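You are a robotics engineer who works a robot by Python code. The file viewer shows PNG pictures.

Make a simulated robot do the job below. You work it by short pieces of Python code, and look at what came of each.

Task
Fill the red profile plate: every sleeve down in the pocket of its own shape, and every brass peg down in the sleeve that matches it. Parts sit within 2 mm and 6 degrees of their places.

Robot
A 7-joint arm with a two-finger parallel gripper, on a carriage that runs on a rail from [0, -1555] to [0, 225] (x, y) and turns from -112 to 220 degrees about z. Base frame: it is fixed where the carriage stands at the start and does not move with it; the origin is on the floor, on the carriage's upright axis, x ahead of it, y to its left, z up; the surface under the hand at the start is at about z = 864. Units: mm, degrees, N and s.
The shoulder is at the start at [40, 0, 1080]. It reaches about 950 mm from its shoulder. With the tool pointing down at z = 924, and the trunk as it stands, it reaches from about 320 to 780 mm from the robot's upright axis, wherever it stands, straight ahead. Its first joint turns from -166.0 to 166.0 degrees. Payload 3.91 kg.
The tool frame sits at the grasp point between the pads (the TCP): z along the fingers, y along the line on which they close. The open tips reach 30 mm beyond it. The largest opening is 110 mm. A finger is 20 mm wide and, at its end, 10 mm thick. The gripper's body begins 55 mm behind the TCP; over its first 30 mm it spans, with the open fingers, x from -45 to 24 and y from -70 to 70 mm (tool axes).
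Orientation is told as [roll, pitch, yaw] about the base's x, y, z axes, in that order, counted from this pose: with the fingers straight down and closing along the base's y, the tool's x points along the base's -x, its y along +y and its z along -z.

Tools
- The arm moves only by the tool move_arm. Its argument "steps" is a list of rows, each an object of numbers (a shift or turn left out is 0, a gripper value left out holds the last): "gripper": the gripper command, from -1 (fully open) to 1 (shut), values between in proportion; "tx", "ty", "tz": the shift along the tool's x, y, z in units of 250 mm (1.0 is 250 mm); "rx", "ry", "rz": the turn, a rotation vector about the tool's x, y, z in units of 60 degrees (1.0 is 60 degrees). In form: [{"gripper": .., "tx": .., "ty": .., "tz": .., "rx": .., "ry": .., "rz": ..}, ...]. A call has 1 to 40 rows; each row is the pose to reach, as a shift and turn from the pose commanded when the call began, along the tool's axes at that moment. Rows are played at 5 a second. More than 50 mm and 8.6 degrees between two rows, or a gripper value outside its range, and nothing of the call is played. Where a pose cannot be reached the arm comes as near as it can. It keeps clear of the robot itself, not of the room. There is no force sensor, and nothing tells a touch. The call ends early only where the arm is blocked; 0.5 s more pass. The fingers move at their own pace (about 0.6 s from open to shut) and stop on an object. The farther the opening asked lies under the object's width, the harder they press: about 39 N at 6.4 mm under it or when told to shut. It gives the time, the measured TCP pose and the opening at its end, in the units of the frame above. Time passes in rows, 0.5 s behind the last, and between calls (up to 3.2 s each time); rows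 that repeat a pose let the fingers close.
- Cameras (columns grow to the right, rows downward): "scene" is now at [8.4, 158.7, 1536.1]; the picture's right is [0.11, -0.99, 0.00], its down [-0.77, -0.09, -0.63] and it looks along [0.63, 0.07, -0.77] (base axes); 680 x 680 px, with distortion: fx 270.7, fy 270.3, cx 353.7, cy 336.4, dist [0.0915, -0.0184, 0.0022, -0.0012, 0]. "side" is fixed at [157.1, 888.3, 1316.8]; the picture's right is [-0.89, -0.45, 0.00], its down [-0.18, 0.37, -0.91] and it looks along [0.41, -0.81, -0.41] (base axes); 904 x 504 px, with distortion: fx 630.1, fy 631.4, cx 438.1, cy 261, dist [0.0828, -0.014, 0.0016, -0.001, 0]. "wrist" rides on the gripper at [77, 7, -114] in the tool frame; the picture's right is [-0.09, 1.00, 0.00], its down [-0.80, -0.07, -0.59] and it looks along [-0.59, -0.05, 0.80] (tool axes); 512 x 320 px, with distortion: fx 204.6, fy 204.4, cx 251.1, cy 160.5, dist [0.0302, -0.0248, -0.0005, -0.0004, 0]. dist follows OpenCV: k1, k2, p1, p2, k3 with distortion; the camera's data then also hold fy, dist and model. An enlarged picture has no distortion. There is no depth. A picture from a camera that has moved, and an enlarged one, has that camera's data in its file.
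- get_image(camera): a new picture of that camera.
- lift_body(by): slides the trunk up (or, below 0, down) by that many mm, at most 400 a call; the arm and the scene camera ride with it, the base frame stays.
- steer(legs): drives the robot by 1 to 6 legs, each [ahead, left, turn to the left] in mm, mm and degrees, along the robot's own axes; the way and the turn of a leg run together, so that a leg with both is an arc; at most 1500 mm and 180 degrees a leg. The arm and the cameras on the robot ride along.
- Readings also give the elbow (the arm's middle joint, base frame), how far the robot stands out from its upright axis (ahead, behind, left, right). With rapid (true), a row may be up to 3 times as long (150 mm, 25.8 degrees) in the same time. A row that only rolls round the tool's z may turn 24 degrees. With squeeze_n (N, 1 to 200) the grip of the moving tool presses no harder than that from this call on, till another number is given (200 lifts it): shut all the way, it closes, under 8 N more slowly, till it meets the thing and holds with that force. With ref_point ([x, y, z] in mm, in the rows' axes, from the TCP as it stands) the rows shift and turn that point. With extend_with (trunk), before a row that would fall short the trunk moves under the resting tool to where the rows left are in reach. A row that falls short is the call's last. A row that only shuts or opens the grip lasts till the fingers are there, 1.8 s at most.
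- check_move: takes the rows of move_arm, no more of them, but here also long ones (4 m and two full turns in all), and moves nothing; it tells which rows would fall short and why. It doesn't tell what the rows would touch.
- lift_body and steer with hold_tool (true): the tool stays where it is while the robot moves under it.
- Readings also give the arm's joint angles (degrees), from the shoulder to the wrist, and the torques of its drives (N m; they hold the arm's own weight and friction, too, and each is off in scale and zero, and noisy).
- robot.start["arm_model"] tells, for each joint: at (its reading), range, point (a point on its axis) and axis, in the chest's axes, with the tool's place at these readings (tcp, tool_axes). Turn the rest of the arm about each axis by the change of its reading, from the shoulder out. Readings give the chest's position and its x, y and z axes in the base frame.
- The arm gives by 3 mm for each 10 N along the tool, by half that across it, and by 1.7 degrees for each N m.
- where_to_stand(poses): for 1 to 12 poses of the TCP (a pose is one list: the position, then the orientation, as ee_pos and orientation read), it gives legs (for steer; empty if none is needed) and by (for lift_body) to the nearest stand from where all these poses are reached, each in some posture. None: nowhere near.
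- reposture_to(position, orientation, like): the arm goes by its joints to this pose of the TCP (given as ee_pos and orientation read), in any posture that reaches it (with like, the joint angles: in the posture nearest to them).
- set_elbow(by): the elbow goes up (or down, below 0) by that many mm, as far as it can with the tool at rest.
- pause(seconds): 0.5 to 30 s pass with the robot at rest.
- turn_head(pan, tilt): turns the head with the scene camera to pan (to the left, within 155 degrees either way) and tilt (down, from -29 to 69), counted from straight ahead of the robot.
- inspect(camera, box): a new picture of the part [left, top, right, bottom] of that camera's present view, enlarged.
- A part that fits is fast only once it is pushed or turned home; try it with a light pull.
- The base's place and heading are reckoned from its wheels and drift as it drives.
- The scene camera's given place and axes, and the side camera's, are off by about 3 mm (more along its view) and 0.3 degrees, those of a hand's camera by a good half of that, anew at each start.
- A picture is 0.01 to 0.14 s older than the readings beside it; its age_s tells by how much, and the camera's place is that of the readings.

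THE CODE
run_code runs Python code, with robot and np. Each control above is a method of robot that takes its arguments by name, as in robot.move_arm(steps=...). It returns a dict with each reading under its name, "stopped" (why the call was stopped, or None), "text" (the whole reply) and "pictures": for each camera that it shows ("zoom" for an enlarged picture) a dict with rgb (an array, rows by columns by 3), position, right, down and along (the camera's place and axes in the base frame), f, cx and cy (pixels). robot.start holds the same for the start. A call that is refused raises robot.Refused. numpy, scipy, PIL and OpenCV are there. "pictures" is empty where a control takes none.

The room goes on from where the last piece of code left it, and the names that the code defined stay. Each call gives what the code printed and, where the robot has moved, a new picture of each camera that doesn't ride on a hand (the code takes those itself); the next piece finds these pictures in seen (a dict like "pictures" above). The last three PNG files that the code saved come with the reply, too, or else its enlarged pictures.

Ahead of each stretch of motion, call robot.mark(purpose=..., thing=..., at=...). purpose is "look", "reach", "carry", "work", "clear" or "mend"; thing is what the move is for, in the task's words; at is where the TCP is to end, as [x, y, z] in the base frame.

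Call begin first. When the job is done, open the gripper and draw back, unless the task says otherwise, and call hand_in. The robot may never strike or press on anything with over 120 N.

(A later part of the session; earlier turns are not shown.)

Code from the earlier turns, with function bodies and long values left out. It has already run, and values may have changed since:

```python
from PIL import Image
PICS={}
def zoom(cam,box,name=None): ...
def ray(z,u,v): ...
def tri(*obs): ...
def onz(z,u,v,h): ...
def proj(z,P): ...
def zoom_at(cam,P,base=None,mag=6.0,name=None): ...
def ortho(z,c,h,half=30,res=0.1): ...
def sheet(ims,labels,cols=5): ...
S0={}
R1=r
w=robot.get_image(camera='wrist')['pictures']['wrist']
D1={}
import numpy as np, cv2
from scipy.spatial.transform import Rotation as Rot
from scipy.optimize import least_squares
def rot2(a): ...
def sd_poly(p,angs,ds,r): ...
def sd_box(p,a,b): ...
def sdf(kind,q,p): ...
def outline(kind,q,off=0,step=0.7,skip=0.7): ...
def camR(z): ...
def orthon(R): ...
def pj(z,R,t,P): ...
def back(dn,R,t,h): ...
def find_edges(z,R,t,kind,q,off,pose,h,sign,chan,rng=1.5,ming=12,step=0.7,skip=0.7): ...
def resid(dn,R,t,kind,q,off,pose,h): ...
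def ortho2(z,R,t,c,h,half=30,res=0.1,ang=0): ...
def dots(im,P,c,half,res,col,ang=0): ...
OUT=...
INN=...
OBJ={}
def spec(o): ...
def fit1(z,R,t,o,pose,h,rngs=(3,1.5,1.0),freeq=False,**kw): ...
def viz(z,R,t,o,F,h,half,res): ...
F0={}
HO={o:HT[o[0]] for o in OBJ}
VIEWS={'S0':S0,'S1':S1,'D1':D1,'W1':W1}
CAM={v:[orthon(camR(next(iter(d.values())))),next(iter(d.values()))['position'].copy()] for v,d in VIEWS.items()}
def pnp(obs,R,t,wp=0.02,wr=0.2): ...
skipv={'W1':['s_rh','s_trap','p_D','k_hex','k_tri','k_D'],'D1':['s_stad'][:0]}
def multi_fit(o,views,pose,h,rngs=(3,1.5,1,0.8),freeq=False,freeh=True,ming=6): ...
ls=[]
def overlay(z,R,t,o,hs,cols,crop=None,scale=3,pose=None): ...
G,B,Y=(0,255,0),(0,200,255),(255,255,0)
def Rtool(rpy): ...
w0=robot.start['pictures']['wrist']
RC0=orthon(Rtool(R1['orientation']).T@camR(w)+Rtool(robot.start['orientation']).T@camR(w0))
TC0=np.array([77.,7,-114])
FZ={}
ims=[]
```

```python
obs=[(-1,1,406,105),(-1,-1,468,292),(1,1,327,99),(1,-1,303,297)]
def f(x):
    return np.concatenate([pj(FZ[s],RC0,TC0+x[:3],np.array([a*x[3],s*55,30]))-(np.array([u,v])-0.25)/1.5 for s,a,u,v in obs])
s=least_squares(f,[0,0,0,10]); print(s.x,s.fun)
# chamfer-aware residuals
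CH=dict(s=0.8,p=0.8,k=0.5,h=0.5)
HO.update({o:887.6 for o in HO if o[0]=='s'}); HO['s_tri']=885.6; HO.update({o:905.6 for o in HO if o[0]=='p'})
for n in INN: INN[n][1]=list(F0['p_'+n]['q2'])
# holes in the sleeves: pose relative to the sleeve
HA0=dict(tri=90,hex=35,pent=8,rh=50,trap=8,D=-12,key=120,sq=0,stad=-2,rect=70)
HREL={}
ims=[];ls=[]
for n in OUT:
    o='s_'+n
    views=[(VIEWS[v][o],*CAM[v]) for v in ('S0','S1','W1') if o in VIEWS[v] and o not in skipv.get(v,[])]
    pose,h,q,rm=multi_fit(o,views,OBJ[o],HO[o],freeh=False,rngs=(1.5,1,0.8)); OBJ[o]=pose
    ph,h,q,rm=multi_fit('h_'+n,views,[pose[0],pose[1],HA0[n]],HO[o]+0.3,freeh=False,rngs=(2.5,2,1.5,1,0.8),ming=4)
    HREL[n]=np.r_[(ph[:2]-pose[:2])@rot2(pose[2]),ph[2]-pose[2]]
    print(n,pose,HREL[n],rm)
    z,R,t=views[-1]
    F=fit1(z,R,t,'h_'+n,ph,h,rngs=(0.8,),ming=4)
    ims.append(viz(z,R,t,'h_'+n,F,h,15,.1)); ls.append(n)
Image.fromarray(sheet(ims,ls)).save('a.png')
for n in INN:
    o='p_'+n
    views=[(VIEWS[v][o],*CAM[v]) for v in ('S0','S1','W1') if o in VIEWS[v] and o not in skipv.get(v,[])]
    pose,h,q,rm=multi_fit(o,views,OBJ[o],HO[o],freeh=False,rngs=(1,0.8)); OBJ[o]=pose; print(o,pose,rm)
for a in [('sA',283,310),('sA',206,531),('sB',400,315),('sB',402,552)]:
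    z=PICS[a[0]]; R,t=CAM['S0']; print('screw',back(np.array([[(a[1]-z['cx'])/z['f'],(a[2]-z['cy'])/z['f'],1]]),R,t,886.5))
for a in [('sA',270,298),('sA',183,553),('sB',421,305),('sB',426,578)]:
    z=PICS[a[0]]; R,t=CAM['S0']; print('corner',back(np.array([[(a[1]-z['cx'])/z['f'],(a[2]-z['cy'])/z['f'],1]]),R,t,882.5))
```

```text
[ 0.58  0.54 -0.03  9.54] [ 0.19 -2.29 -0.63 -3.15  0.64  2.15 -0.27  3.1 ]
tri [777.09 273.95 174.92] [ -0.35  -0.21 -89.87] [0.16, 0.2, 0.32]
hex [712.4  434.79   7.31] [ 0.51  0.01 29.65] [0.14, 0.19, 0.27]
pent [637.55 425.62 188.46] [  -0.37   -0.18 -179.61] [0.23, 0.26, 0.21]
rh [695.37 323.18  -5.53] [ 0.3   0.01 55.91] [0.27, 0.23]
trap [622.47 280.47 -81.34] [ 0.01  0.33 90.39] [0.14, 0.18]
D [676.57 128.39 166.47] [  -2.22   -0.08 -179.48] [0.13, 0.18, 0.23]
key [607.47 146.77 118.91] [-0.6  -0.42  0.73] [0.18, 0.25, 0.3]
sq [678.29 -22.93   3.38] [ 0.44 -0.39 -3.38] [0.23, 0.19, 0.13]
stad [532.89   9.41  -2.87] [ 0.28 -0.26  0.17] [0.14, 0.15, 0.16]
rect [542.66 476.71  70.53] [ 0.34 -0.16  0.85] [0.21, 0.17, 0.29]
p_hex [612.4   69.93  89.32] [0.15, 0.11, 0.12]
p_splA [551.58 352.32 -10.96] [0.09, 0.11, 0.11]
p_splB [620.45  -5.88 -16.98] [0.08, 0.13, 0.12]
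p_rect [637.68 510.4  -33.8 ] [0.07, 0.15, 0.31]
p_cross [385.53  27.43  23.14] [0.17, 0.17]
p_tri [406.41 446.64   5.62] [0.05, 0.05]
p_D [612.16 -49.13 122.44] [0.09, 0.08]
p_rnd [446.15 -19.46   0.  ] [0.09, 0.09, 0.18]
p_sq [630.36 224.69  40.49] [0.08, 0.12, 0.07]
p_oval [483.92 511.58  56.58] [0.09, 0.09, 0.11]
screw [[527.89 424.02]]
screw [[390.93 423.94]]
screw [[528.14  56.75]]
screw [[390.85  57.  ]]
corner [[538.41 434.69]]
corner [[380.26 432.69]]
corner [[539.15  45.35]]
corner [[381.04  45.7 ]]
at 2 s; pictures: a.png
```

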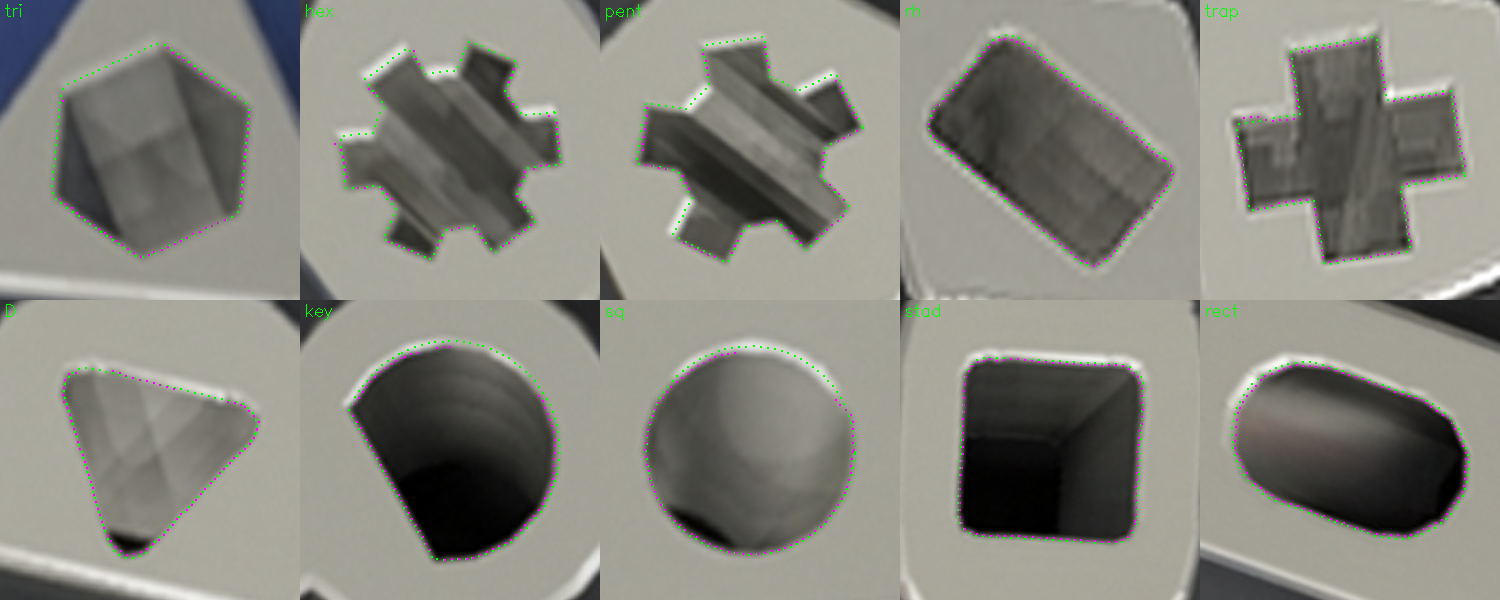

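```python
lib2 = r'''
def Rpsi(psi): return Rot.from_euler('z',psi,degrees=True).as_matrix()@np.diag([-1.,1,-1])
def rpy(R): return Rot.from_matrix(R@np.diag([-1.,1,-1])).as_euler('xyz',degrees=True)
def line(a,b,n=30): return np.linspace(np.array(a,float),np.array(b,float),n)
def bez(a,b,c,d,n=120):
    u=np.linspace(0,1,n)[:,None]; a,b,c,d=[np.array(x,float) for x in (a,b,c,d)]
    return (1-u)**3*a+3*u*(1-u)**2*b+3*u*u*(1-u)*c+u**3*d
def arch(A,B,za,zb,up=28):
    """dense path and blend value: straight up from A to za, over in a bow, straight down from zb to B"""
    A=np.array(A,float);B=np.array(B,float); za=max(za,A[2]); zb=max(zb,B[2])
    a=np.r_[A[:2],za]; b=np.r_[B[:2],zb]; top=max(za,zb)+up
    P=np.vstack([line(A,a),bez(a,np.r_[A[:2],top],np.r_[B[:2],top],b),line(b,B)])
    u=np.linspace(0,1,120); return P,np.r_[np.zeros(30),u*u*(3-2*u),np.ones(30)]
def timing(P,w,ang,vcap=None,vmax=215,wmax=39,acc=450):
    d=np.linalg.norm(np.diff(P,axis=0),axis=1); da=np.abs(np.diff(w))*ang
    m=np.maximum(d,da*vmax/wmax)+1e-9
    v=np.full(len(P),float(vmax))
    if vcap is not None: v=np.minimum(v,vcap)
    # slow in bends
    T=np.diff(P,axis=0)/np.maximum(d,1e-9)[:,None]
    k=np.linalg.norm(np.diff(T,axis=0),axis=1)/np.maximum((d[1:]+d[:-1])/2,1e-6); k[(d[1:]<1e-6)|(d[:-1]<1e-6)]=0
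    v[1:-1]=np.minimum(v[1:-1],np.maximum(np.sqrt(900/np.maximum(k,1e-9)),80))
    v[0]=v[-1]=0
    for i in range(1,len(v)): v[i]=min(v[i],np.sqrt(v[i-1]**2+2*acc*m[i-1]))
    for i in range(len(v)-2,-1,-1): v[i]=min(v[i],np.sqrt(v[i+1]**2+2*acc*0.6*m[i]))
    t=np.r_[0,np.cumsum(2*m/np.maximum(v[1:]+v[:-1],1e-3))]
    n=max(1,int(np.ceil(t[-1]/0.2))); ts=np.arange(1,n+1)/n*t[-1]
    return np.stack([np.interp(ts,t,P[:,i]) for i in range(3)],1),np.interp(ts,t,w)
def poses(P,w,Ra,Rb,vcap=None,**kw):
    rv=Rot.from_matrix(Rb@Ra.T).as_rotvec()
    Q,ww=timing(P,w,np.degrees(np.linalg.norm(rv)),vcap,**kw)
    return [[q,Rot.from_rotvec(rv*a).as_matrix()@Ra,None,a] for q,a in zip(Q,ww)]
def gcmd(width): return float(np.clip(1-width/55,-1,1))
def to_rows(L):
    rows=[]
    for q,R,g,*_ in L:
        s=CMD['R'].T@(q-CMD['P'])/250; r=np.degrees(Rot.from_matrix(CMD['R'].T@R).as_rotvec())/60
        d=dict(tx=float(s[0]),ty=float(s[1]),tz=float(s[2]),rx=float(r[0]),ry=float(r[1]),rz=float(r[2]))
        if g is not None: d['gripper']=gcmd(g)
        rows.append(d)
    return rows
def play(L,**kw):
    r=robot.move_arm(steps=to_rows(L),**kw)
    CMD['P']=np.array(L[-1][0],float); CMD['R']=L[-1][1].copy()
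    for x in L:
        if x[2] is not None: CMD['w']=x[2]
    LOG.append(dict(P=CMD['P'].copy(),R=CMD['R'].copy(),r={k:v for k,v in r.items() if k!='pictures'}))
    print('moved',len(L),'rows; stopped:',r['stopped'],'| t',r['time'],'cmd',CMD['P'],rpy(CMD['R']),'read-cmd',np.array(r['ee_pos'])-CMD['P'],np.array(r['orientation'])-rpy(CMD['R']),'w',r['gripper_width'])
    if r['stopped']: print(r['text']); raise RuntimeError('stopped')
    return r
def support(o,gam):
    kind,q=spec(o)[:2]; p,_=outline(kind,q,0,0.3,0); e=np.array([np.cos(np.radians(gam)),np.sin(np.radians(gam))]); s=p@e
    return s.max()-s.min(), e*(s.max()+s.min())/2
def clearance(L,w0,held=None,ignore=(),dz=0):
    """least distance of fingers (and held part: radius, depth under TCP) to things, along the rows"""
    best={}; wd=w0; prev=None; S=[]
    for q,R,g,*_ in L:
        w1=wd if g is None or held else g
        if prev is not None:
            for a in (0.25,0.5,0.75): S.append((prev[0]+(q-prev[0])*a,orthon(prev[1]+(R-prev[1])*a),max(wd,w1)))
        S.append((q,R,max(wd,w1))); wd=w1; prev=(q,R)
    for q,R,wd in S:
        q=q-OFFS; sets=[]
        for th,zz in ((10,30),(19,8)):
            pts=np.array([[x,s*(wd/2+y),zz] for s in (-1,1) for x in (-10,-5,0,5,10) for y in (0,th/2,th)]); sets.append(('finger',pts@R.T+q))
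        if held:
            a=np.arange(16)*np.pi/8; sets.append(('part',np.c_[held[0]*np.cos(a),held[0]*np.sin(a),np.full(16,held[1])]@R.T+q))
        for nm,pts in sets:
            for o in list(OBJ)+['plate']:
                if o[0]=='k' or o in ignore: continue
                if o=='plate': dxy=sd_box(pts[:,:2]-[460,240.4],80,195); top=882.7
                else:
                    if np.linalg.norm(OBJ[o][:2]-q[:2])>130: continue
                    dxy=sdf(*spec(o)[:2],(pts[:,:2]-OBJ[o][:2])@rot2(OBJ[o][2])); top=HO[o]+0.8
                d=np.hypot(np.maximum(dxy,0),np.maximum(pts[:,2]-top,0)).min()
                best[(nm,o)]=min(best.get((nm,o),99),round(float(d),1))
    return sorted(best.items(),key=lambda x:x[1])[:4]
'''
open('lib2.py','w').write(lib2); exec(lib2)
CMD=dict(P=np.array([492.1,129.9,1192.5]),R=Rpsi(0),w=110); LOG=[]
OFFS=np.array([0,0,-1.5])   # command frame minus plate frame
TC=TC0+[0.58,0.54,0]; RC=RC0.copy()
wrap=lambda a,m=360:(a+m/2)%m-m/2
# sleeve: closing direction in the part's frame, target heading
GS=dict(stad=(90,-30),sq=(90,0),key=(90,180),D=(0,110),trap=(0,-90),rh=(110,-25),tri=(120,180),pent=(72,180),hex=(60,30),rect=(0,135))
def grasp(o,gam,depth):
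    wd,c=support(o,gam); P=OBJ[o]
    return np.r_[P[:2]+rot2(P[2])@c,HO[o]+0.8-depth+30],wrap(P[2]+gam-90,180),wd
for n,(gam,th) in GS.items():
    P,psi,wd=grasp('s_'+n,gam,11.5); psi2=psi+wrap(th-OBJ['s_'+n][2])
    L=[[P+OFFS+[0,0,50],Rpsi(psi),wd+12],[P+OFFS,Rpsi(psi),None]]
    c=robot.check_move(steps=to_rows(L))
    print(n,P,round(psi,1),round(psi2,1),round(wd,1),clearance(L,wd+12,ignore=['s_'+n])[:2],'|',c['text'][:300])
```

```text
stad [532.89   9.41 906.9 ] -2.9 -30.0 31.6 [(('finger', 'plate'), 3.7), (('finger', 'p_splB'), 55.2)] | every row is in reach
sq [678.29 -22.93 906.9 ] 3.4 0.0 35.0 [(('finger', 'p_splB'), 28.3), (('finger', 'p_D'), 47.2)] | every row is in reach
key [607.47 146.77 906.9 ] -61.1 0.0 37.4 [(('finger', 's_D'), 22.8), (('finger', 'plate'), 29.3)] | every row is in reach
D [680.95 127.33 906.9 ] 76.5 20.0 33.4 [(('finger', 's_key'), 18.8), (('finger', 'p_hex'), 52.8)] | every row is in reach
trap [622.47 280.47 906.9 ] 8.7 0.0 35.6 [(('finger', 'p_sq'), 2.8), (('finger', 'p_splA'), 39.3)] | every row is in reach
rh [695.37 323.18 906.9 ] 14.5 -5.0 34.0 [(('finger', 's_tri'), 49.1), (('finger', 's_trap'), 49.7)] | every row is in reach
tri [775.1  278.23 904.9 ] 24.9 30.0 39.0 [(('finger', 's_rh'), 36.5), (('finger', 'plate'), 99)] | every row is in reach
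pent [637.84 427.37 906.9 ] -9.5 -18.0 40.5 [(('finger', 'p_rect'), 27.1), (('finger', 's_hex'), 41.6)] | every row is in reach
hex [712.4  434.79 906.9 ] -22.7 0.0 37.8 [(('finger', 's_pent'), 36.3), (('finger', 's_rh'), 47.5)] | every row is in reach
rect [542.66 476.71 906.9 ] -19.5 45.0 45.5 [(('finger', 'plate'), 1.4), (('finger', 'p_oval'), 50.1)] | every row is in reach
at 2 s; pictures: scene, side
```

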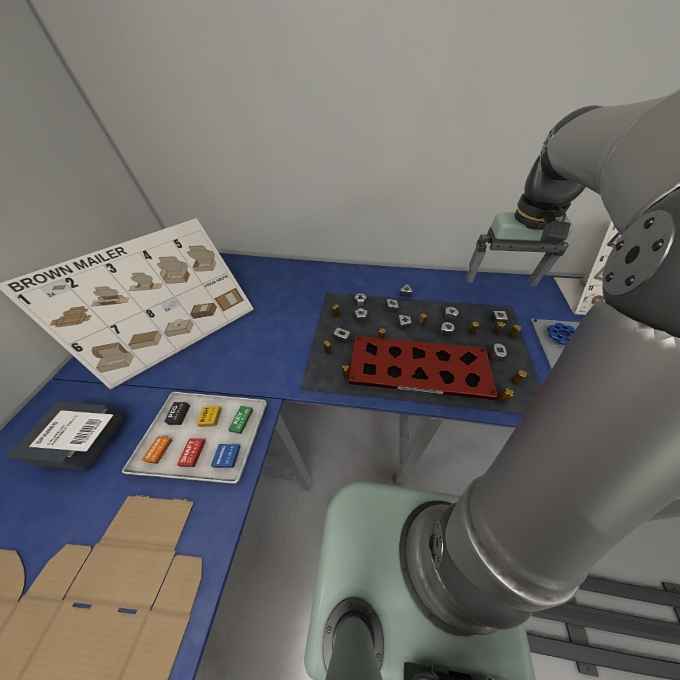

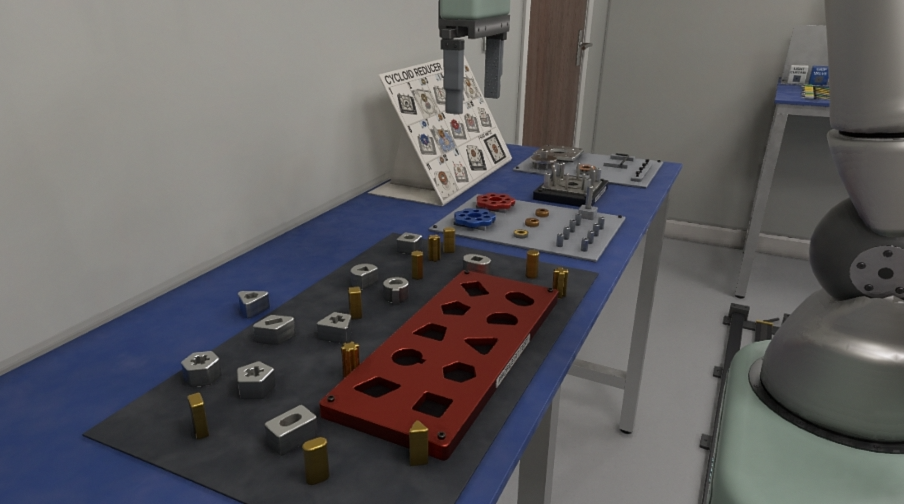

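```python
sc=robot.get_image(camera='scene')['pictures']['scene']; sd=robot.get_image(camera='side')['pictures']['side']
def ortho_plane(z,R,t,O,ex,ey,half,res):
    n=int(2*half/res); g=(np.arange(n)-(n-1)/2)*res
    P=np.array(O)+g[None,:,None]*np.array(ex)+g[:,None,None]*np.array(ey)
    uv=pj(z,R,t,P).astype(np.float32); return cv2.remap(z['rgb'],uv[...,0],uv[...,1],cv2.INTER_CUBIC)
ims=[]
z=zoom_at('scene',[492,130,1195],sc)
for yy in (65,-65):
    im=ortho_plane(z,*CAM['S1'],[482.5,129.9+yy,1195],[0,-1,0],[0,0,-1],50,0.2); im=(255*(im/255.)**0.6).astype(np.uint8)
    for k in range(0,500,50): im[k,::4]=(0,255,0); im[::4,k]=(0,255,0)
    ims.append(im)
z=zoom_at('side',[492,150,1195],sd,mag=5)
im=ortho_plane(z,*CAM['D1'],[492.5,129.9+60,1195],[-1,0,0],[0,0,-1],50,0.2); im=(255*(im/255.)**0.6).astype(np.uint8)
for k in range(0,500,50): im[k,::4]=(0,255,0); im[::4,k]=(0,255,0)
ims.append(im)
Image.fromarray(np.hstack(ims)).save('a.png')
```

```text
at 2 s; pictures: a.png
```

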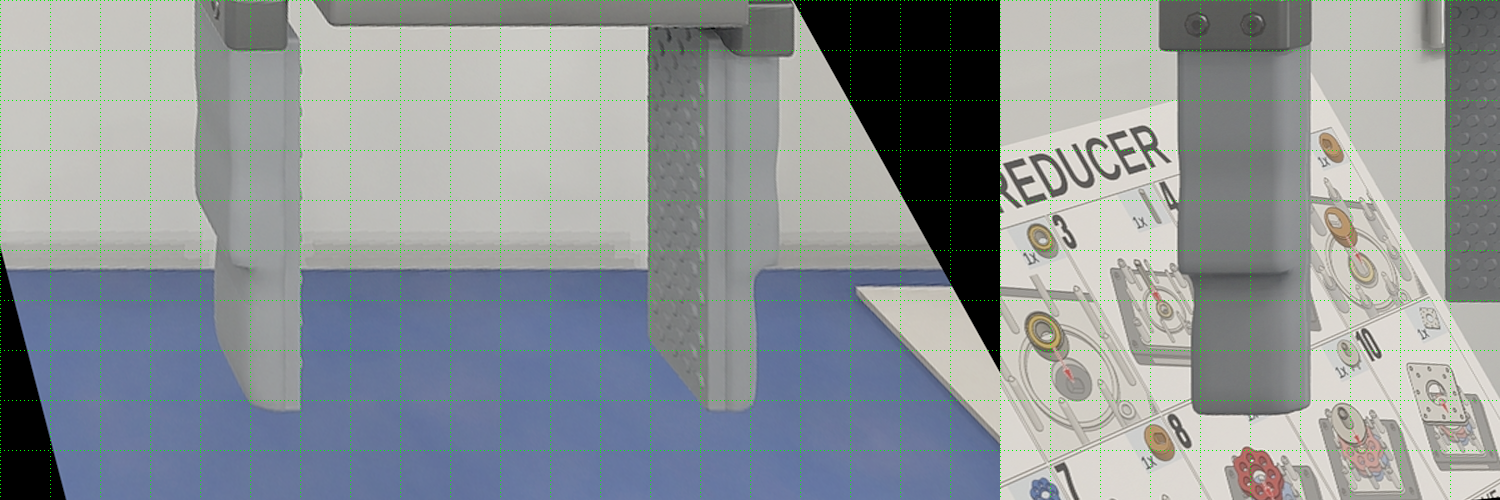

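```python
lib2=lib2.replace("((10,30),(19,8))","((10.5,30),(15,2))"); open('lib2.py','w').write(lib2); exec(lib2)
OFFS=np.array([0,0,0.]); TC=np.array([77.6,7.5,-116])
P,psi,wd=grasp('s_stad',90,11.5)
H=P+OFFS+[0,0,25]
A=CMD['P']
path=np.vstack([bez(A,A+(H-A)*[0.35,0.35,0.2],H+[0,0,130],H+[0,0,25]),line(H+[0,0,25],H)])
u=np.linspace(0,1,120); wv=np.r_[u*u*(3-2*u),np.ones(30)]
L=poses(path,wv,CMD['R'],Rpsi(psi))
for i,wdt in enumerate(np.linspace(110,wd+10,5)[1:]): L[i+1][2]=wdt
print(len(L),clearance(L,110)); print(np.array([x[0] for x in L]))
robot.mark(purpose='reach',thing='stadium-shaped sleeve',at=[float(x) for x in P])
r=play(L)
w=robot.get_image(camera='wrist')['pictures']['wrist']
Image.fromarray(w['rgb']).resize((1024,640)).save('w.png')
print(r['text'])
```

```text
11 [(('finger', 's_stad'), 14.4), (('finger', 'plate'), 19.7), (('finger', 'p_splB'), 55.6), (('finger', 'p_hex'), 64.9)]
[[ 493.71  125.14 1186.69]
 [ 498.59  110.74 1169.49]
 [ 506.37   87.74 1141.58]
 [ 514.26   64.44 1110.47]
 [ 521.3    43.64 1077.45]
 [ 527.07   26.61 1042.12]
 [ 531.03   14.89 1004.97]
 [ 532.67   10.05  973.25]
 [ 532.89    9.41  950.28]
 [ 532.89    9.41  936.5 ]
 [ 532.89    9.41  931.9 ]]
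moved 11 rows; stopped: None | t 4.5 cmd [532.89   9.41 931.9 ] [ 0.    0.   -2.87] read-cmd [-0.39 -0.01  1.3 ] [0.   0.2  0.07] w 42.1
time: 4.5
ee_pos: [532.5, 9.4, 933.2]
orientation: [0.0, 0.2, -2.8]
gripper_width: 42.1
joint angles: [17.3, 36.4, -7.9, 98.7, 6.5, 45.5, -25.4]
joint torques: [-0.05, -19.75, -0.6, -6.41, 0.06, 0.02, -0.15]
elbow: [283.1, 139.2, 1364.7]
joints allow a turn about the tool's z of: [240.0, -200.0]
trunk travel left (down, up): [-525.0, 65.0]
robot x, y, heading: [4.0, 222.2, 0.3]
stands out: [592.0, 209.0, 250.0, 1985.0]
chest position: [0.8, 219.7, 1079.8]
chest axes: [[1.0, 0.0, 0.0], [0.0, 1.0, 0.0], [0.0, 0.0, 1.0]]
head pan, tilt: [6.5, 50.8]
at 4 s; pictures: scene, side, w.png
```

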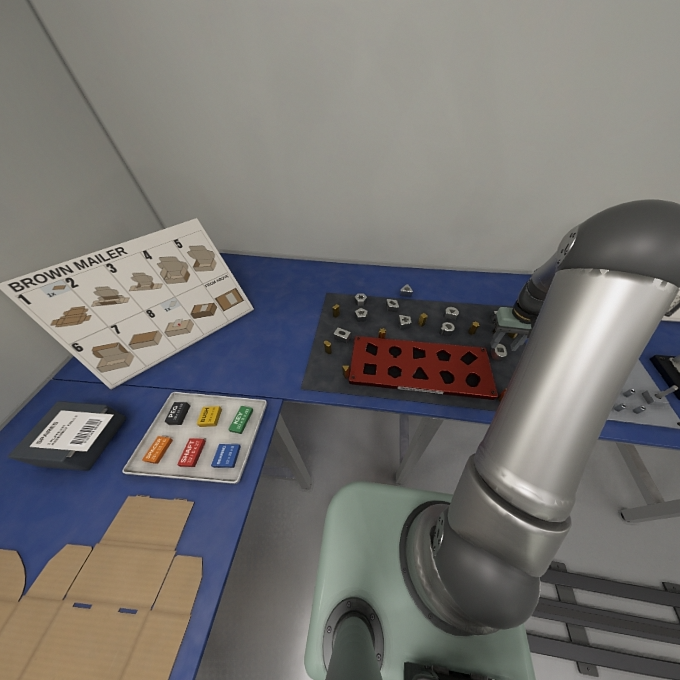

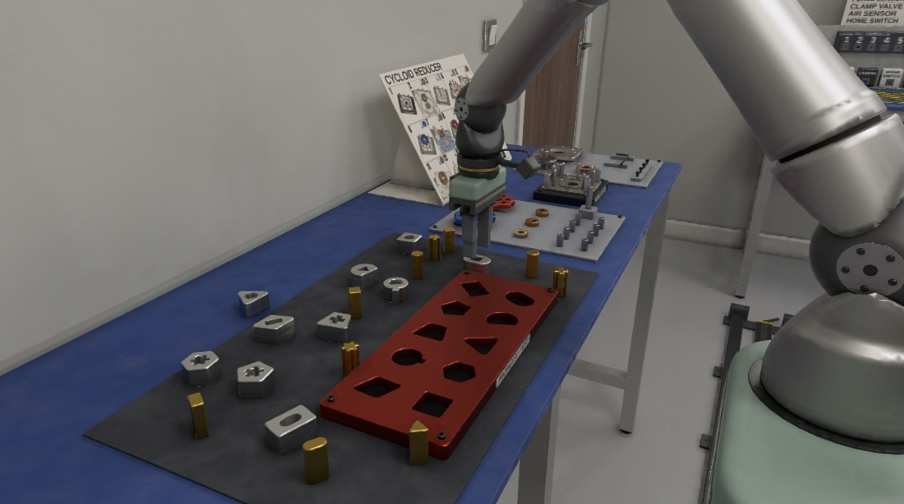

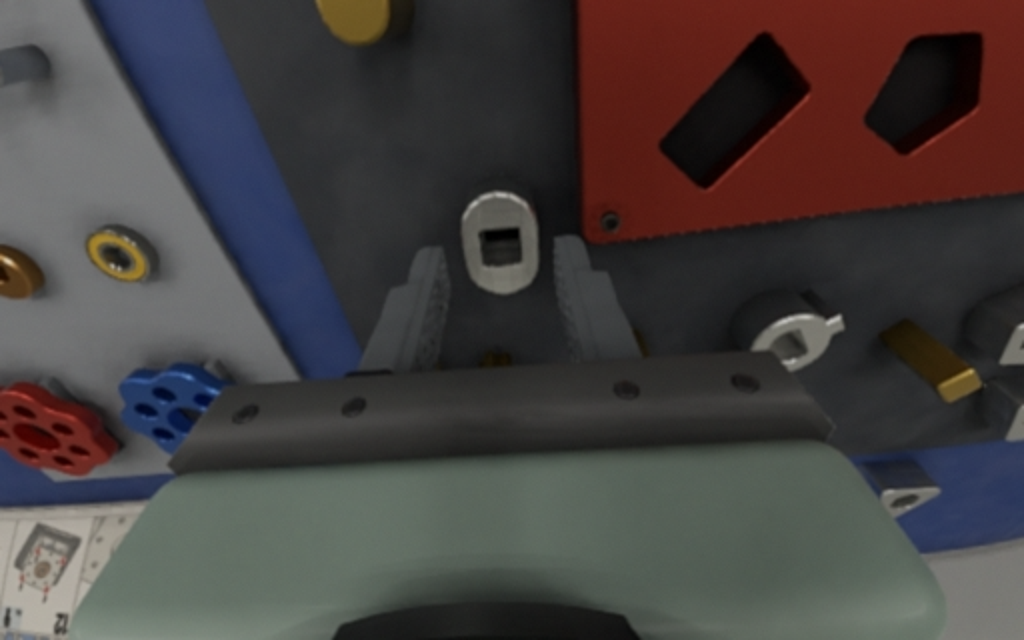

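```python
lib3 = r'''
from scipy.spatial import ConvexHull
HGT=dict(s=25.0,p=43.0)   # from the measured top edge to the bottom
def tool_from_cam(R,t):
    Rt=R@RC.T; return Rt,t-Rt@TC
def cam_from_tool(Rt,Pt): return Rt@RC,Pt+Rt@TC
def hull_n(Pc):
    Pc=Pc[Pc[:,2]>5]
    if len(Pc)<4: return None
    return ConvexHull(Pc[:,:2]/Pc[:,2:3]).equations
def wpts(o,pose=None,h=None,step=3):
    kind,q,off=spec(o)[:3]; p,_=outline(kind,q,off,step,0); c=OBJ[o] if pose is None else pose
    p=p@rot2(c[2]).T+c[:2]; return np.c_[p,np.full(len(p),HO[o] if h is None else h)]
def prism(o,pose=None,h=None):
    a=wpts(o,pose,h); return np.vstack([a+[0,0,0.5],a-[0,0,HGT[o[0]]]])
def occluders(R,t,width,extra=(),skip=()):
    O=[]
    for s in (-1,1):
        for (z0,z1,th,hw) in ((30.5,0,10.5,10.5),(3,-50,15,12)):
            pts=np.array([[x,s*(width/2-0.3+y),zz] for x in (-hw,hw) for y in (0,th+0.5) for zz in (z0,z1)])
            O.append(('finger',0,hull_n((pts-TC)@RC)))
    for o in OBJ:
        if o[0] in 'sp' and o not in skip:
            P=prism(o)
            if HO[o]>891 and o[0]=='s': P[:,2]=np.maximum(P[:,2],882.7)
            if HO[o]>910 and o[0]=='p': P[:,2]=np.maximum(P[:,2],896.4)
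            Pc=(P-t)@R
            if Pc[:,2].min()>20: O.append((o,np.linalg.norm(OBJ[o][:2]-t[:2]),hull_n(Pc)))
    for P in extra: O.append(('held',0,hull_n((P-t)@R)))
    return O
def visible(dn,o,O,t,mar=0.006):
    ok=(dn[:,1]<0.125-0.042*dn[:,0]-0.012)|(np.abs(dn[:,0])>0.85)
    own='s'+o[1:] if o[0]=='h' else o
    for nm,dist,eq in O:
        if eq is None or nm==own: continue
        if nm[1]=='_' and HO[nm]<HO[own]+0.5: continue
        ok&=(dn[:,:2]@eq[:,:2].T+eq[:,2]).max(1)>mar
    return ok
def zoom_pts(P,R,t,w,pad=6):
    b=dict(w); b.update(position=t,right=R[:,0],down=R[:,1],along=R[:,2])
    uv=proj(b,P); lo=uv.min(0)-pad; hi=uv.max(0)+pad; c=(lo+hi)/2
    hw=max((hi-lo)[0]/2,(hi-lo)[1]/2*1.6,42.7); hh=hw/1.6
    c=np.clip(c,[hw,hh],[512-hw,320-hh])
    return zoom('wrist',[c[0]-hw,c[1]-hh,c[0]+hw,c[1]+hh])
def edges(z,R,t,o,pose,h,rg,O,ming=6):
    kind,q,off,sg,ch=spec(o)
    dn,nn,b=find_edges(z,R,t,kind,q,off,np.array(pose,float),h,sg,ch,rg,ming=ming,step=0.6 if o[0] in 'sk' else 0.4)
    ok=visible(dn,o,O,t) if len(dn) else np.zeros(0,bool)
    dn,nn=dn[ok],nn[ok]
    d=dn@R.T; tt=np.sum(d[:,:2]*nn,1)/d[:,2]     # view slope along the bright->dark normal
    return dn[tt>-1.05],nn[tt>-1.05]
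def station(width,extra=(),skip=(),maxd=300,objs=None,verbose=True):
    w=robot.get_image(camera='wrist')['pictures']['wrist']
    R,t=cam_from_tool(CMD['R'],CMD['P']-OFFS)
    O=occluders(R,t,width,extra,skip); Z={}
    for o in (objs or OBJ):
        if o in skip or o in DONE: continue
        P=wpts(o); Pc=(P-t)@R
        if Pc[:,2].min()<50 or np.linalg.norm(P.mean(0)-t)>maxd: continue
        dn=Pc/Pc[:,2:3]; ok=visible(dn,o,O,t)&(np.abs(dn[:,0])<1.2)&(np.abs(dn[:,1])<0.77)
        if ok.mean()>0.4: Z[o]=zoom_pts(P[(np.abs(dn[:,0])<1.25)&(np.abs(dn[:,1])<0.79)],R,t,w)
    S=dict(w=w,Z=Z,width=width,extra=extra,skip=skip,P=CMD['P'].copy(),Rc=CMD['R'].copy(),R=R,t=t,OBJ={o:OBJ[o].copy() for o in Z},HO={o:HO[o] for o in Z})
    solve(S,verbose=verbose); STN.append(S); return S
def solve(S,rgs=(3,1.5,0.8,0.6),verbose=True):
    R,t=S['R'],S['t']
    for rg in rgs:
        O=occluders(R,t,S['width'],S['extra'],S['skip'])
        E={o:edges(z,R,t,o,OBJ[o],HO[o],rg,O)[0] for o,z in S['Z'].items()}; E={o:e for o,e in E.items() if len(e)>10}
        wt={o:(1 if o[0]=='k' else 0.35) for o in E}; R0,t0=R,t
        Rp,tp=cam_from_tool(S['Rc'],S['P']-OFFS)
        def f(x):
            R2=Rot.from_rotvec(np.radians(x[3:])).as_matrix()@R0; t2=t0+x[:3]
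            return np.concatenate([wt[o]*resid(dn,R2,t2,*spec(o)[:3],OBJ[o],HO[o]) for o,dn in E.items()]+[(t2-tp)*0.1,np.degrees(Rot.from_matrix(R2@Rp.T).as_rotvec())*0.5])
        s=least_squares(f,np.zeros(6),loss='soft_l1',f_scale=0.1)
        R=Rot.from_rotvec(np.radians(s.x[3:])).as_matrix()@R0; t=t0+s.x[:3]
    S['R'],S['t'],S['E'],S['O']=R,t,E,O; S['Rt'],S['Pt']=tool_from_cam(R,t)
    if verbose:
        print('  fit',{o:(len(dn),round(float(np.median(np.abs(resid(dn,R,t,*spec(o)[:3],OBJ[o],HO[o])))),2)) for o,dn in E.items()})
        print('  tool true-cmd',S['Pt']-S['P'],'rot',np.degrees(Rot.from_matrix(S['Rt']@S['Rc'].T).as_rotvec()))
def local(S,z,o,pose,h,freeh=False,rgs=(2,1,0.7,0.5),O=None,freeoff=False,ming=6):
    kind,q,off=spec(o)[:3]; pose=np.array(pose,float); R,t=S['R'],S['t']; do=0
    for rg in rgs:
        dn,nn=edges(z,R,t,o,pose,h,rg,S['O'] if O is None else O,ming); p0=pose.copy();h0=h
        f=lambda x:np.r_[resid(dn,R,t,kind,q,off+x[4],x[:3],x[3]),(x[2]-p0[2])*0.02,(x[3]-h0)*(0.01 if freeh else 100),x[4]*(0.01 if freeoff else 100)]
        s=least_squares(f,np.r_[pose,h,0],loss='soft_l1',f_scale=0.1); pose=s.x[:3];h=s.x[3];do=s.x[4]
    res=s.fun[:-3]
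    return dict(pose=pose,h=h,dn=dn,nn=nn,n=len(dn),rms=float(np.median(np.abs(res))),do=do,res=res)
def show(S,z,o,F,half=None,px=500):
    half=half or (30 if o[0] in 'sk' else 16)
    return viz(z,S['R'],S['t'],o,F,F['h'],half,2*half/px)
'''
open('lib3.py','w').write(lib3); exec(lib3)
DONE=set(); STN=[]
S=station(42.1,maxd=400)
ims=[];ls=[]
for o,z in S['Z'].items():
    F=local(S,z,o,OBJ[o],HO[o],freeoff=True); print(o,F['pose']-OBJ[o],round(F['do'],2),F['n'],round(F['rms'],2)); ims.append(show(S,z,o,F));ls.append(o)
Image.fromarray(sheet(ims,ls,3)).save('a.png')
Image.fromarray(S['Z']['s_stad']['rgb']).resize((1024,640),Image.BICUBIC).save('b.png')
print(Rtool(r['orientation']).T@(S['w']['position']-r['ee_pos']))
```

```text
fit {'s_key': (110, 0.07), 's_stad': (209, 0.23), 'p_sq': (116, 0.15), 'p_rnd': (78, 0.03), 'k_pent': (223, 0.04), 'k_rect': (246, 0.06)}
  tool true-cmd [-0.75 -0.02  0.84] rot [ 0.12  0.12 -0.12]
s_key [0.19 0.1  0.09] 0.15 109 0.05
s_stad [-0.13  0.03  0.48] 0.14 215 0.1
p_sq [-0.16  0.08 -0.07] 0.08 115 0.02
p_rnd [ 0.09  0.09 -0.  ] -0.06 77 0.03
k_pent [ 0.03  0.03 -0.03] -0.04 223 0.05
k_rect [-0.01 -0.04 -0.03] 0.07 246 0.02
[  76.65    7.38 -113.53]
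at 4 s; pictures: a.png, b.png
```

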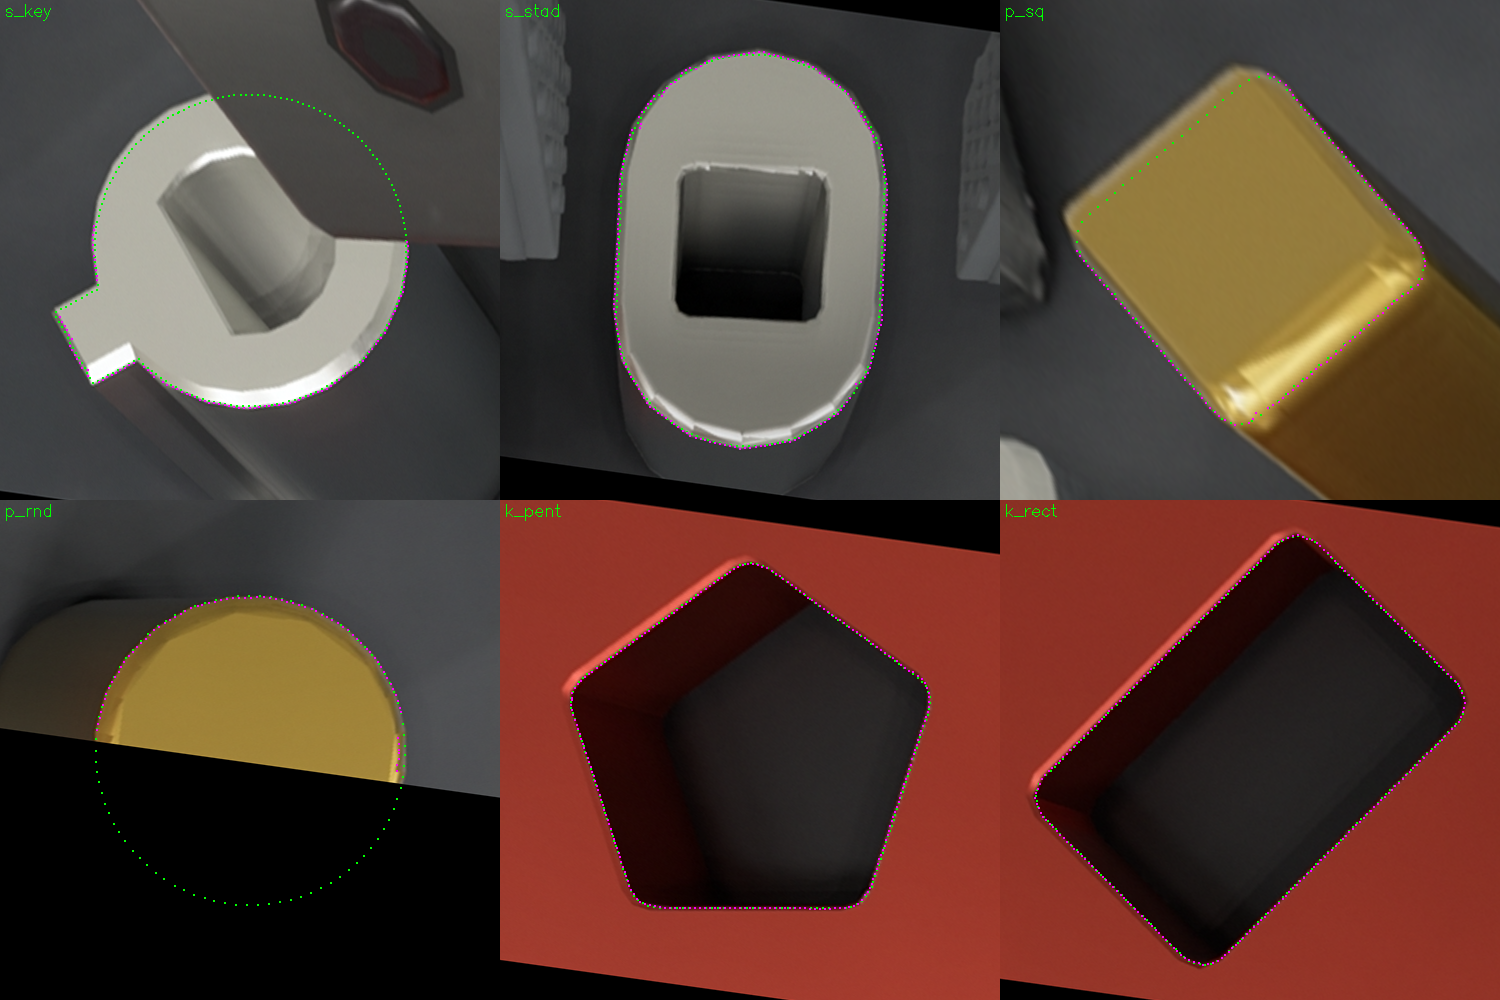

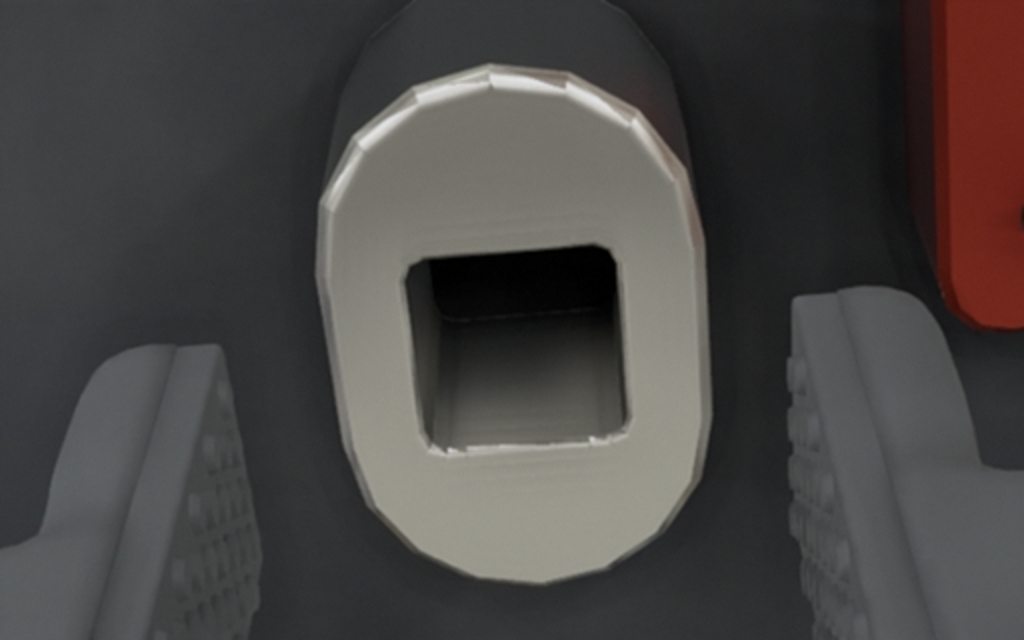

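```python
OFFS=np.array([0.6,0,-0.7])
P,psi,wd=grasp('s_stad',90,11.5)
path=line(CMD['P'],P+OFFS,60)
L=poses(path,np.linspace(0,1,60),CMD['R'],Rpsi(psi),vmax=90)
L.append([L[-1][0],L[-1][1],0.0,1])
robot.mark(purpose='reach',thing='stadium-shaped sleeve',at=[float(x) for x in P])
r=play(L)
S=station(r['gripper_width'],maxd=400,skip=['s_stad'],extra=[prism('s_stad')])
z=zoom_pts(prism('s_stad'),S['R'],S['t'],S['w']); S['zh']=z
O=occluders(S['R'],S['t'],S['width'],skip=['s_stad'])
F=local(S,z,'s_stad',OBJ['s_stad'],HO['s_stad'],O=O,freeoff=True); print(F['pose']-OBJ['s_stad'],F['do'],F['n'],F['rms'])
print('in tool',S['Rt'].T@(np.r_[F['pose'][:2],F['h']]-S['Pt']),F['pose'][2]-rpy(S['Rt'])[2])
Image.fromarray(show(S,z,'s_stad',F)).save('a.png')
Image.fromarray(z['rgb']).resize((1024,640),Image.BICUBIC).save('b.png')
```

```text
moved 4 rows; stopped: None | t 5.9 cmd [533.49   9.41 906.2 ] [ 0.    0.   -2.87] read-cmd [-0.19 -0.31 -0.8 ] [0.   0.2  0.07] w 31.2
  fit {'s_key': (64, 0.09), 'p_rnd': (71, 0.09), 'k_pent': (164, 0.08), 'k_rect': (246, 0.04)}
  tool true-cmd [-0.81  0.06  0.18] rot [ 0.1   0.05 -0.09]
[-0.14 -0.03  0.43] 0.14609835743715827 116 0.07683860750366367
in tool [-0.09 -0.11 18.78] 0.5280697525610618
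at 6 s; pictures: scene, side, a.png, b.png
```

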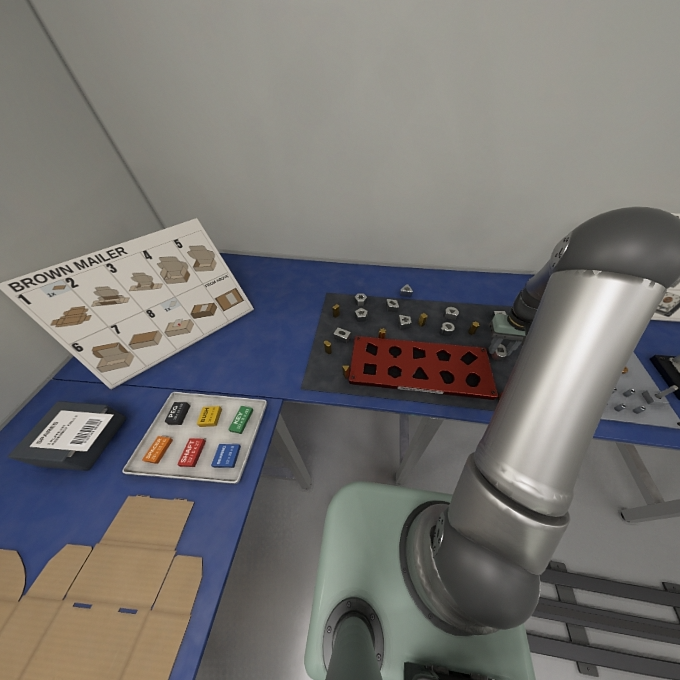

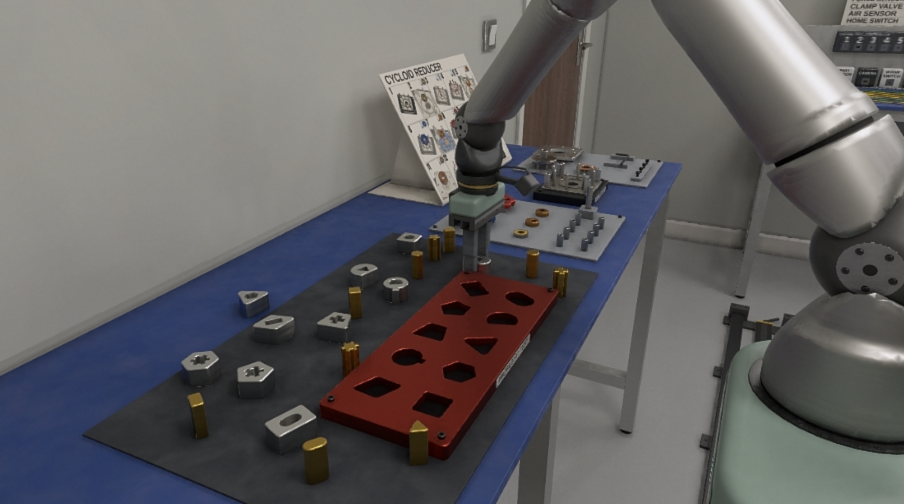

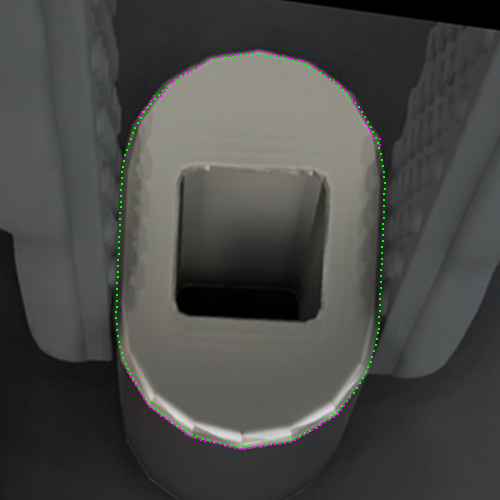

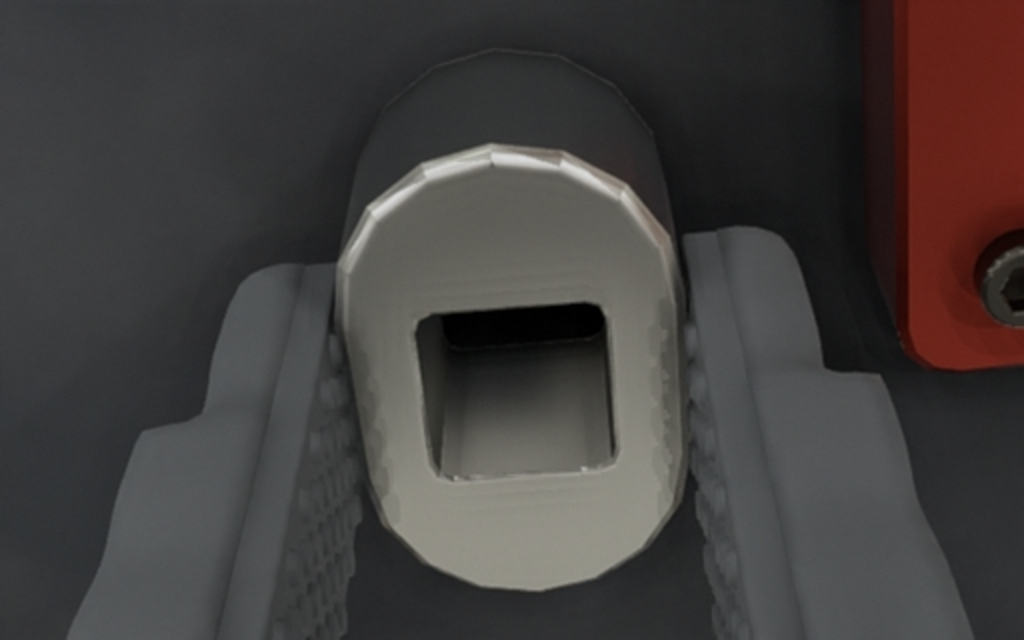

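```python
lib4 = r'''
def Rz(a): return Rot.from_euler('z',a,degrees=True).as_matrix()
def set_held(o,S,pose,h):
    HELD.clear(); HELD.update(o=o,p=S['Rt'].T@(np.r_[pose[:2],h]-S['Pt']),R=S['Rt'].T@Rz(pose[2]))
def held_world(Rt,Pt):
    c=Pt+Rt@HELD['p']; R=Rt@HELD['R']; return np.r_[c[:2],np.degrees(np.arctan2(R[1,0],R[0,0]))],c[2],R
def tool_for(pose,h):
    Rt=Rz(pose[2])@HELD['R'].T; return Rt,np.r_[pose[:2],h]-Rt@HELD['p']
def held_geom():
    o=HELD['o']; P=wpts(o,[0,0,0],0); return (np.hypot(P[:,0],P[:,1]).max()+np.hypot(*HELD['p'][:2]),HELD['p'][2]+HGT[o[0]])
def measure_held(S,freeh=False,name='a.png',rgs=(2,1,0.7,0.5)):
    o=HELD['o']; pose,h,R=held_world(S['Rt'],S['Pt'])
    z=zoom_pts(prism(o,pose,h),S['R'],S['t'],S['w']); S['zh']=z
    O=[x for x in occluders(S['R'],S['t'],S['width']-1.0,skip=[o]) if x[0]=='finger']
    F=local(S,z,o,pose,h,O=O,freeoff=True,rgs=rgs)
    print('  held: seen-expected',F['pose']-pose,'size',round(F['do'],2),'n',F['n'],'rms',round(F['rms'],2),'h',round(h,2),'tilt',np.degrees(R[:2,2]))
    F['tilt']=R[:2,2]; S['F']=F
    return F
def hover_station(width,maxd=330):
    o=HELD['o']; pose,h,_=held_world(CMD['R'],CMD['P']-OFFS)
    kind,q=spec(o)[:2]; p,_=outline(kind,q,1.2,3,0); p=p@rot2(pose[2]).T+pose[:2]
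    ex=np.vstack([np.c_[p,np.full(len(p),h+1)],np.c_[p,np.full(len(p),h-HGT[o[0]]-1)]])
    return station(width,maxd=maxd,skip=[o],extra=[ex])
'''
open('lib4.py','w').write(lib4); exec(lib4)
HELD={}
set_held('s_stad',S,F['pose'],F['h']); HELD['do']=F['do']
OFFS=np.array([0.8,0,-0.4]); ROFF=Rot.from_rotvec(np.radians([-0.1,-0.07,0.1])).as_matrix()
tg=OBJ['k_stad']
Rt,Pt=tool_for(tg,882.7+4+25)
path,wv=arch(CMD['P'],Pt+OFFS,935,Pt[2]+5,up=22)
L=poses(path,wv,CMD['R'],ROFF@Rt)
print(clearance(L,31.2,held=held_geom(),ignore=['s_stad'])); print(np.array([x[0] for x in L]))
robot.mark(purpose='carry',thing='stadium-shaped sleeve',at=[float(x) for x in Pt-[0,0,16]])
r=play(L)
S=hover_station(r['gripper_width']); F=measure_held(S)
print('to go',tg-F['pose'])
Image.fromarray(np.hstack([show(S,S['zh'],'s_stad',F),cv2.resize(S['zh']['rgb'],(800,500))])).save('a.png')
Image.fromarray(S['w']['rgb']).resize((1024,640),Image.BICUBIC).save('b.png')
```

```text
[(('part', 'plate'), 4.0), (('finger', 'plate'), 9.6), (('finger', 'p_cross'), 32.6), (('part', 'p_cross'), 35.1)]
[[533.49   9.41 914.01]
 [533.49   9.41 933.03]
 [524.23  17.2  944.95]
 [500.58  37.09 950.67]
 [472.28  60.89 951.81]
 [448.91  80.55 949.39]
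 [432.21  94.59 944.14]
 [425.18 100.51 934.76]
 [425.18 100.51 930.08]]
moved 9 rows; stopped: None | t 8.1 cmd [425.18 100.51 930.08] [  0.04  -0.06 -30.43] read-cmd [-0.18 -0.11 -1.68] [ 0.06 -0.14  0.03] w 31.4
  fit {'p_sq': (112, 0.07), 'p_cross': (167, 0.1), 'k_trap': (236, 0.03), 'k_pent': (222, 0.03), 'k_tri': (121, 0.05), 'k_D': (211, 0.06)}
  tool true-cmd [-0.68  0.54  0.29] rot [-0.02 -0.27 -0.14]
  held: seen-expected [ 0.01 -0.07 -0.39] size 0.22 n 97 rms 0.07 h 911.59 tilt [-0.34  0.12]
to go [-0.24 -0.43  0.43]
at 8 s; pictures: scene, side, a.png, b.png
```

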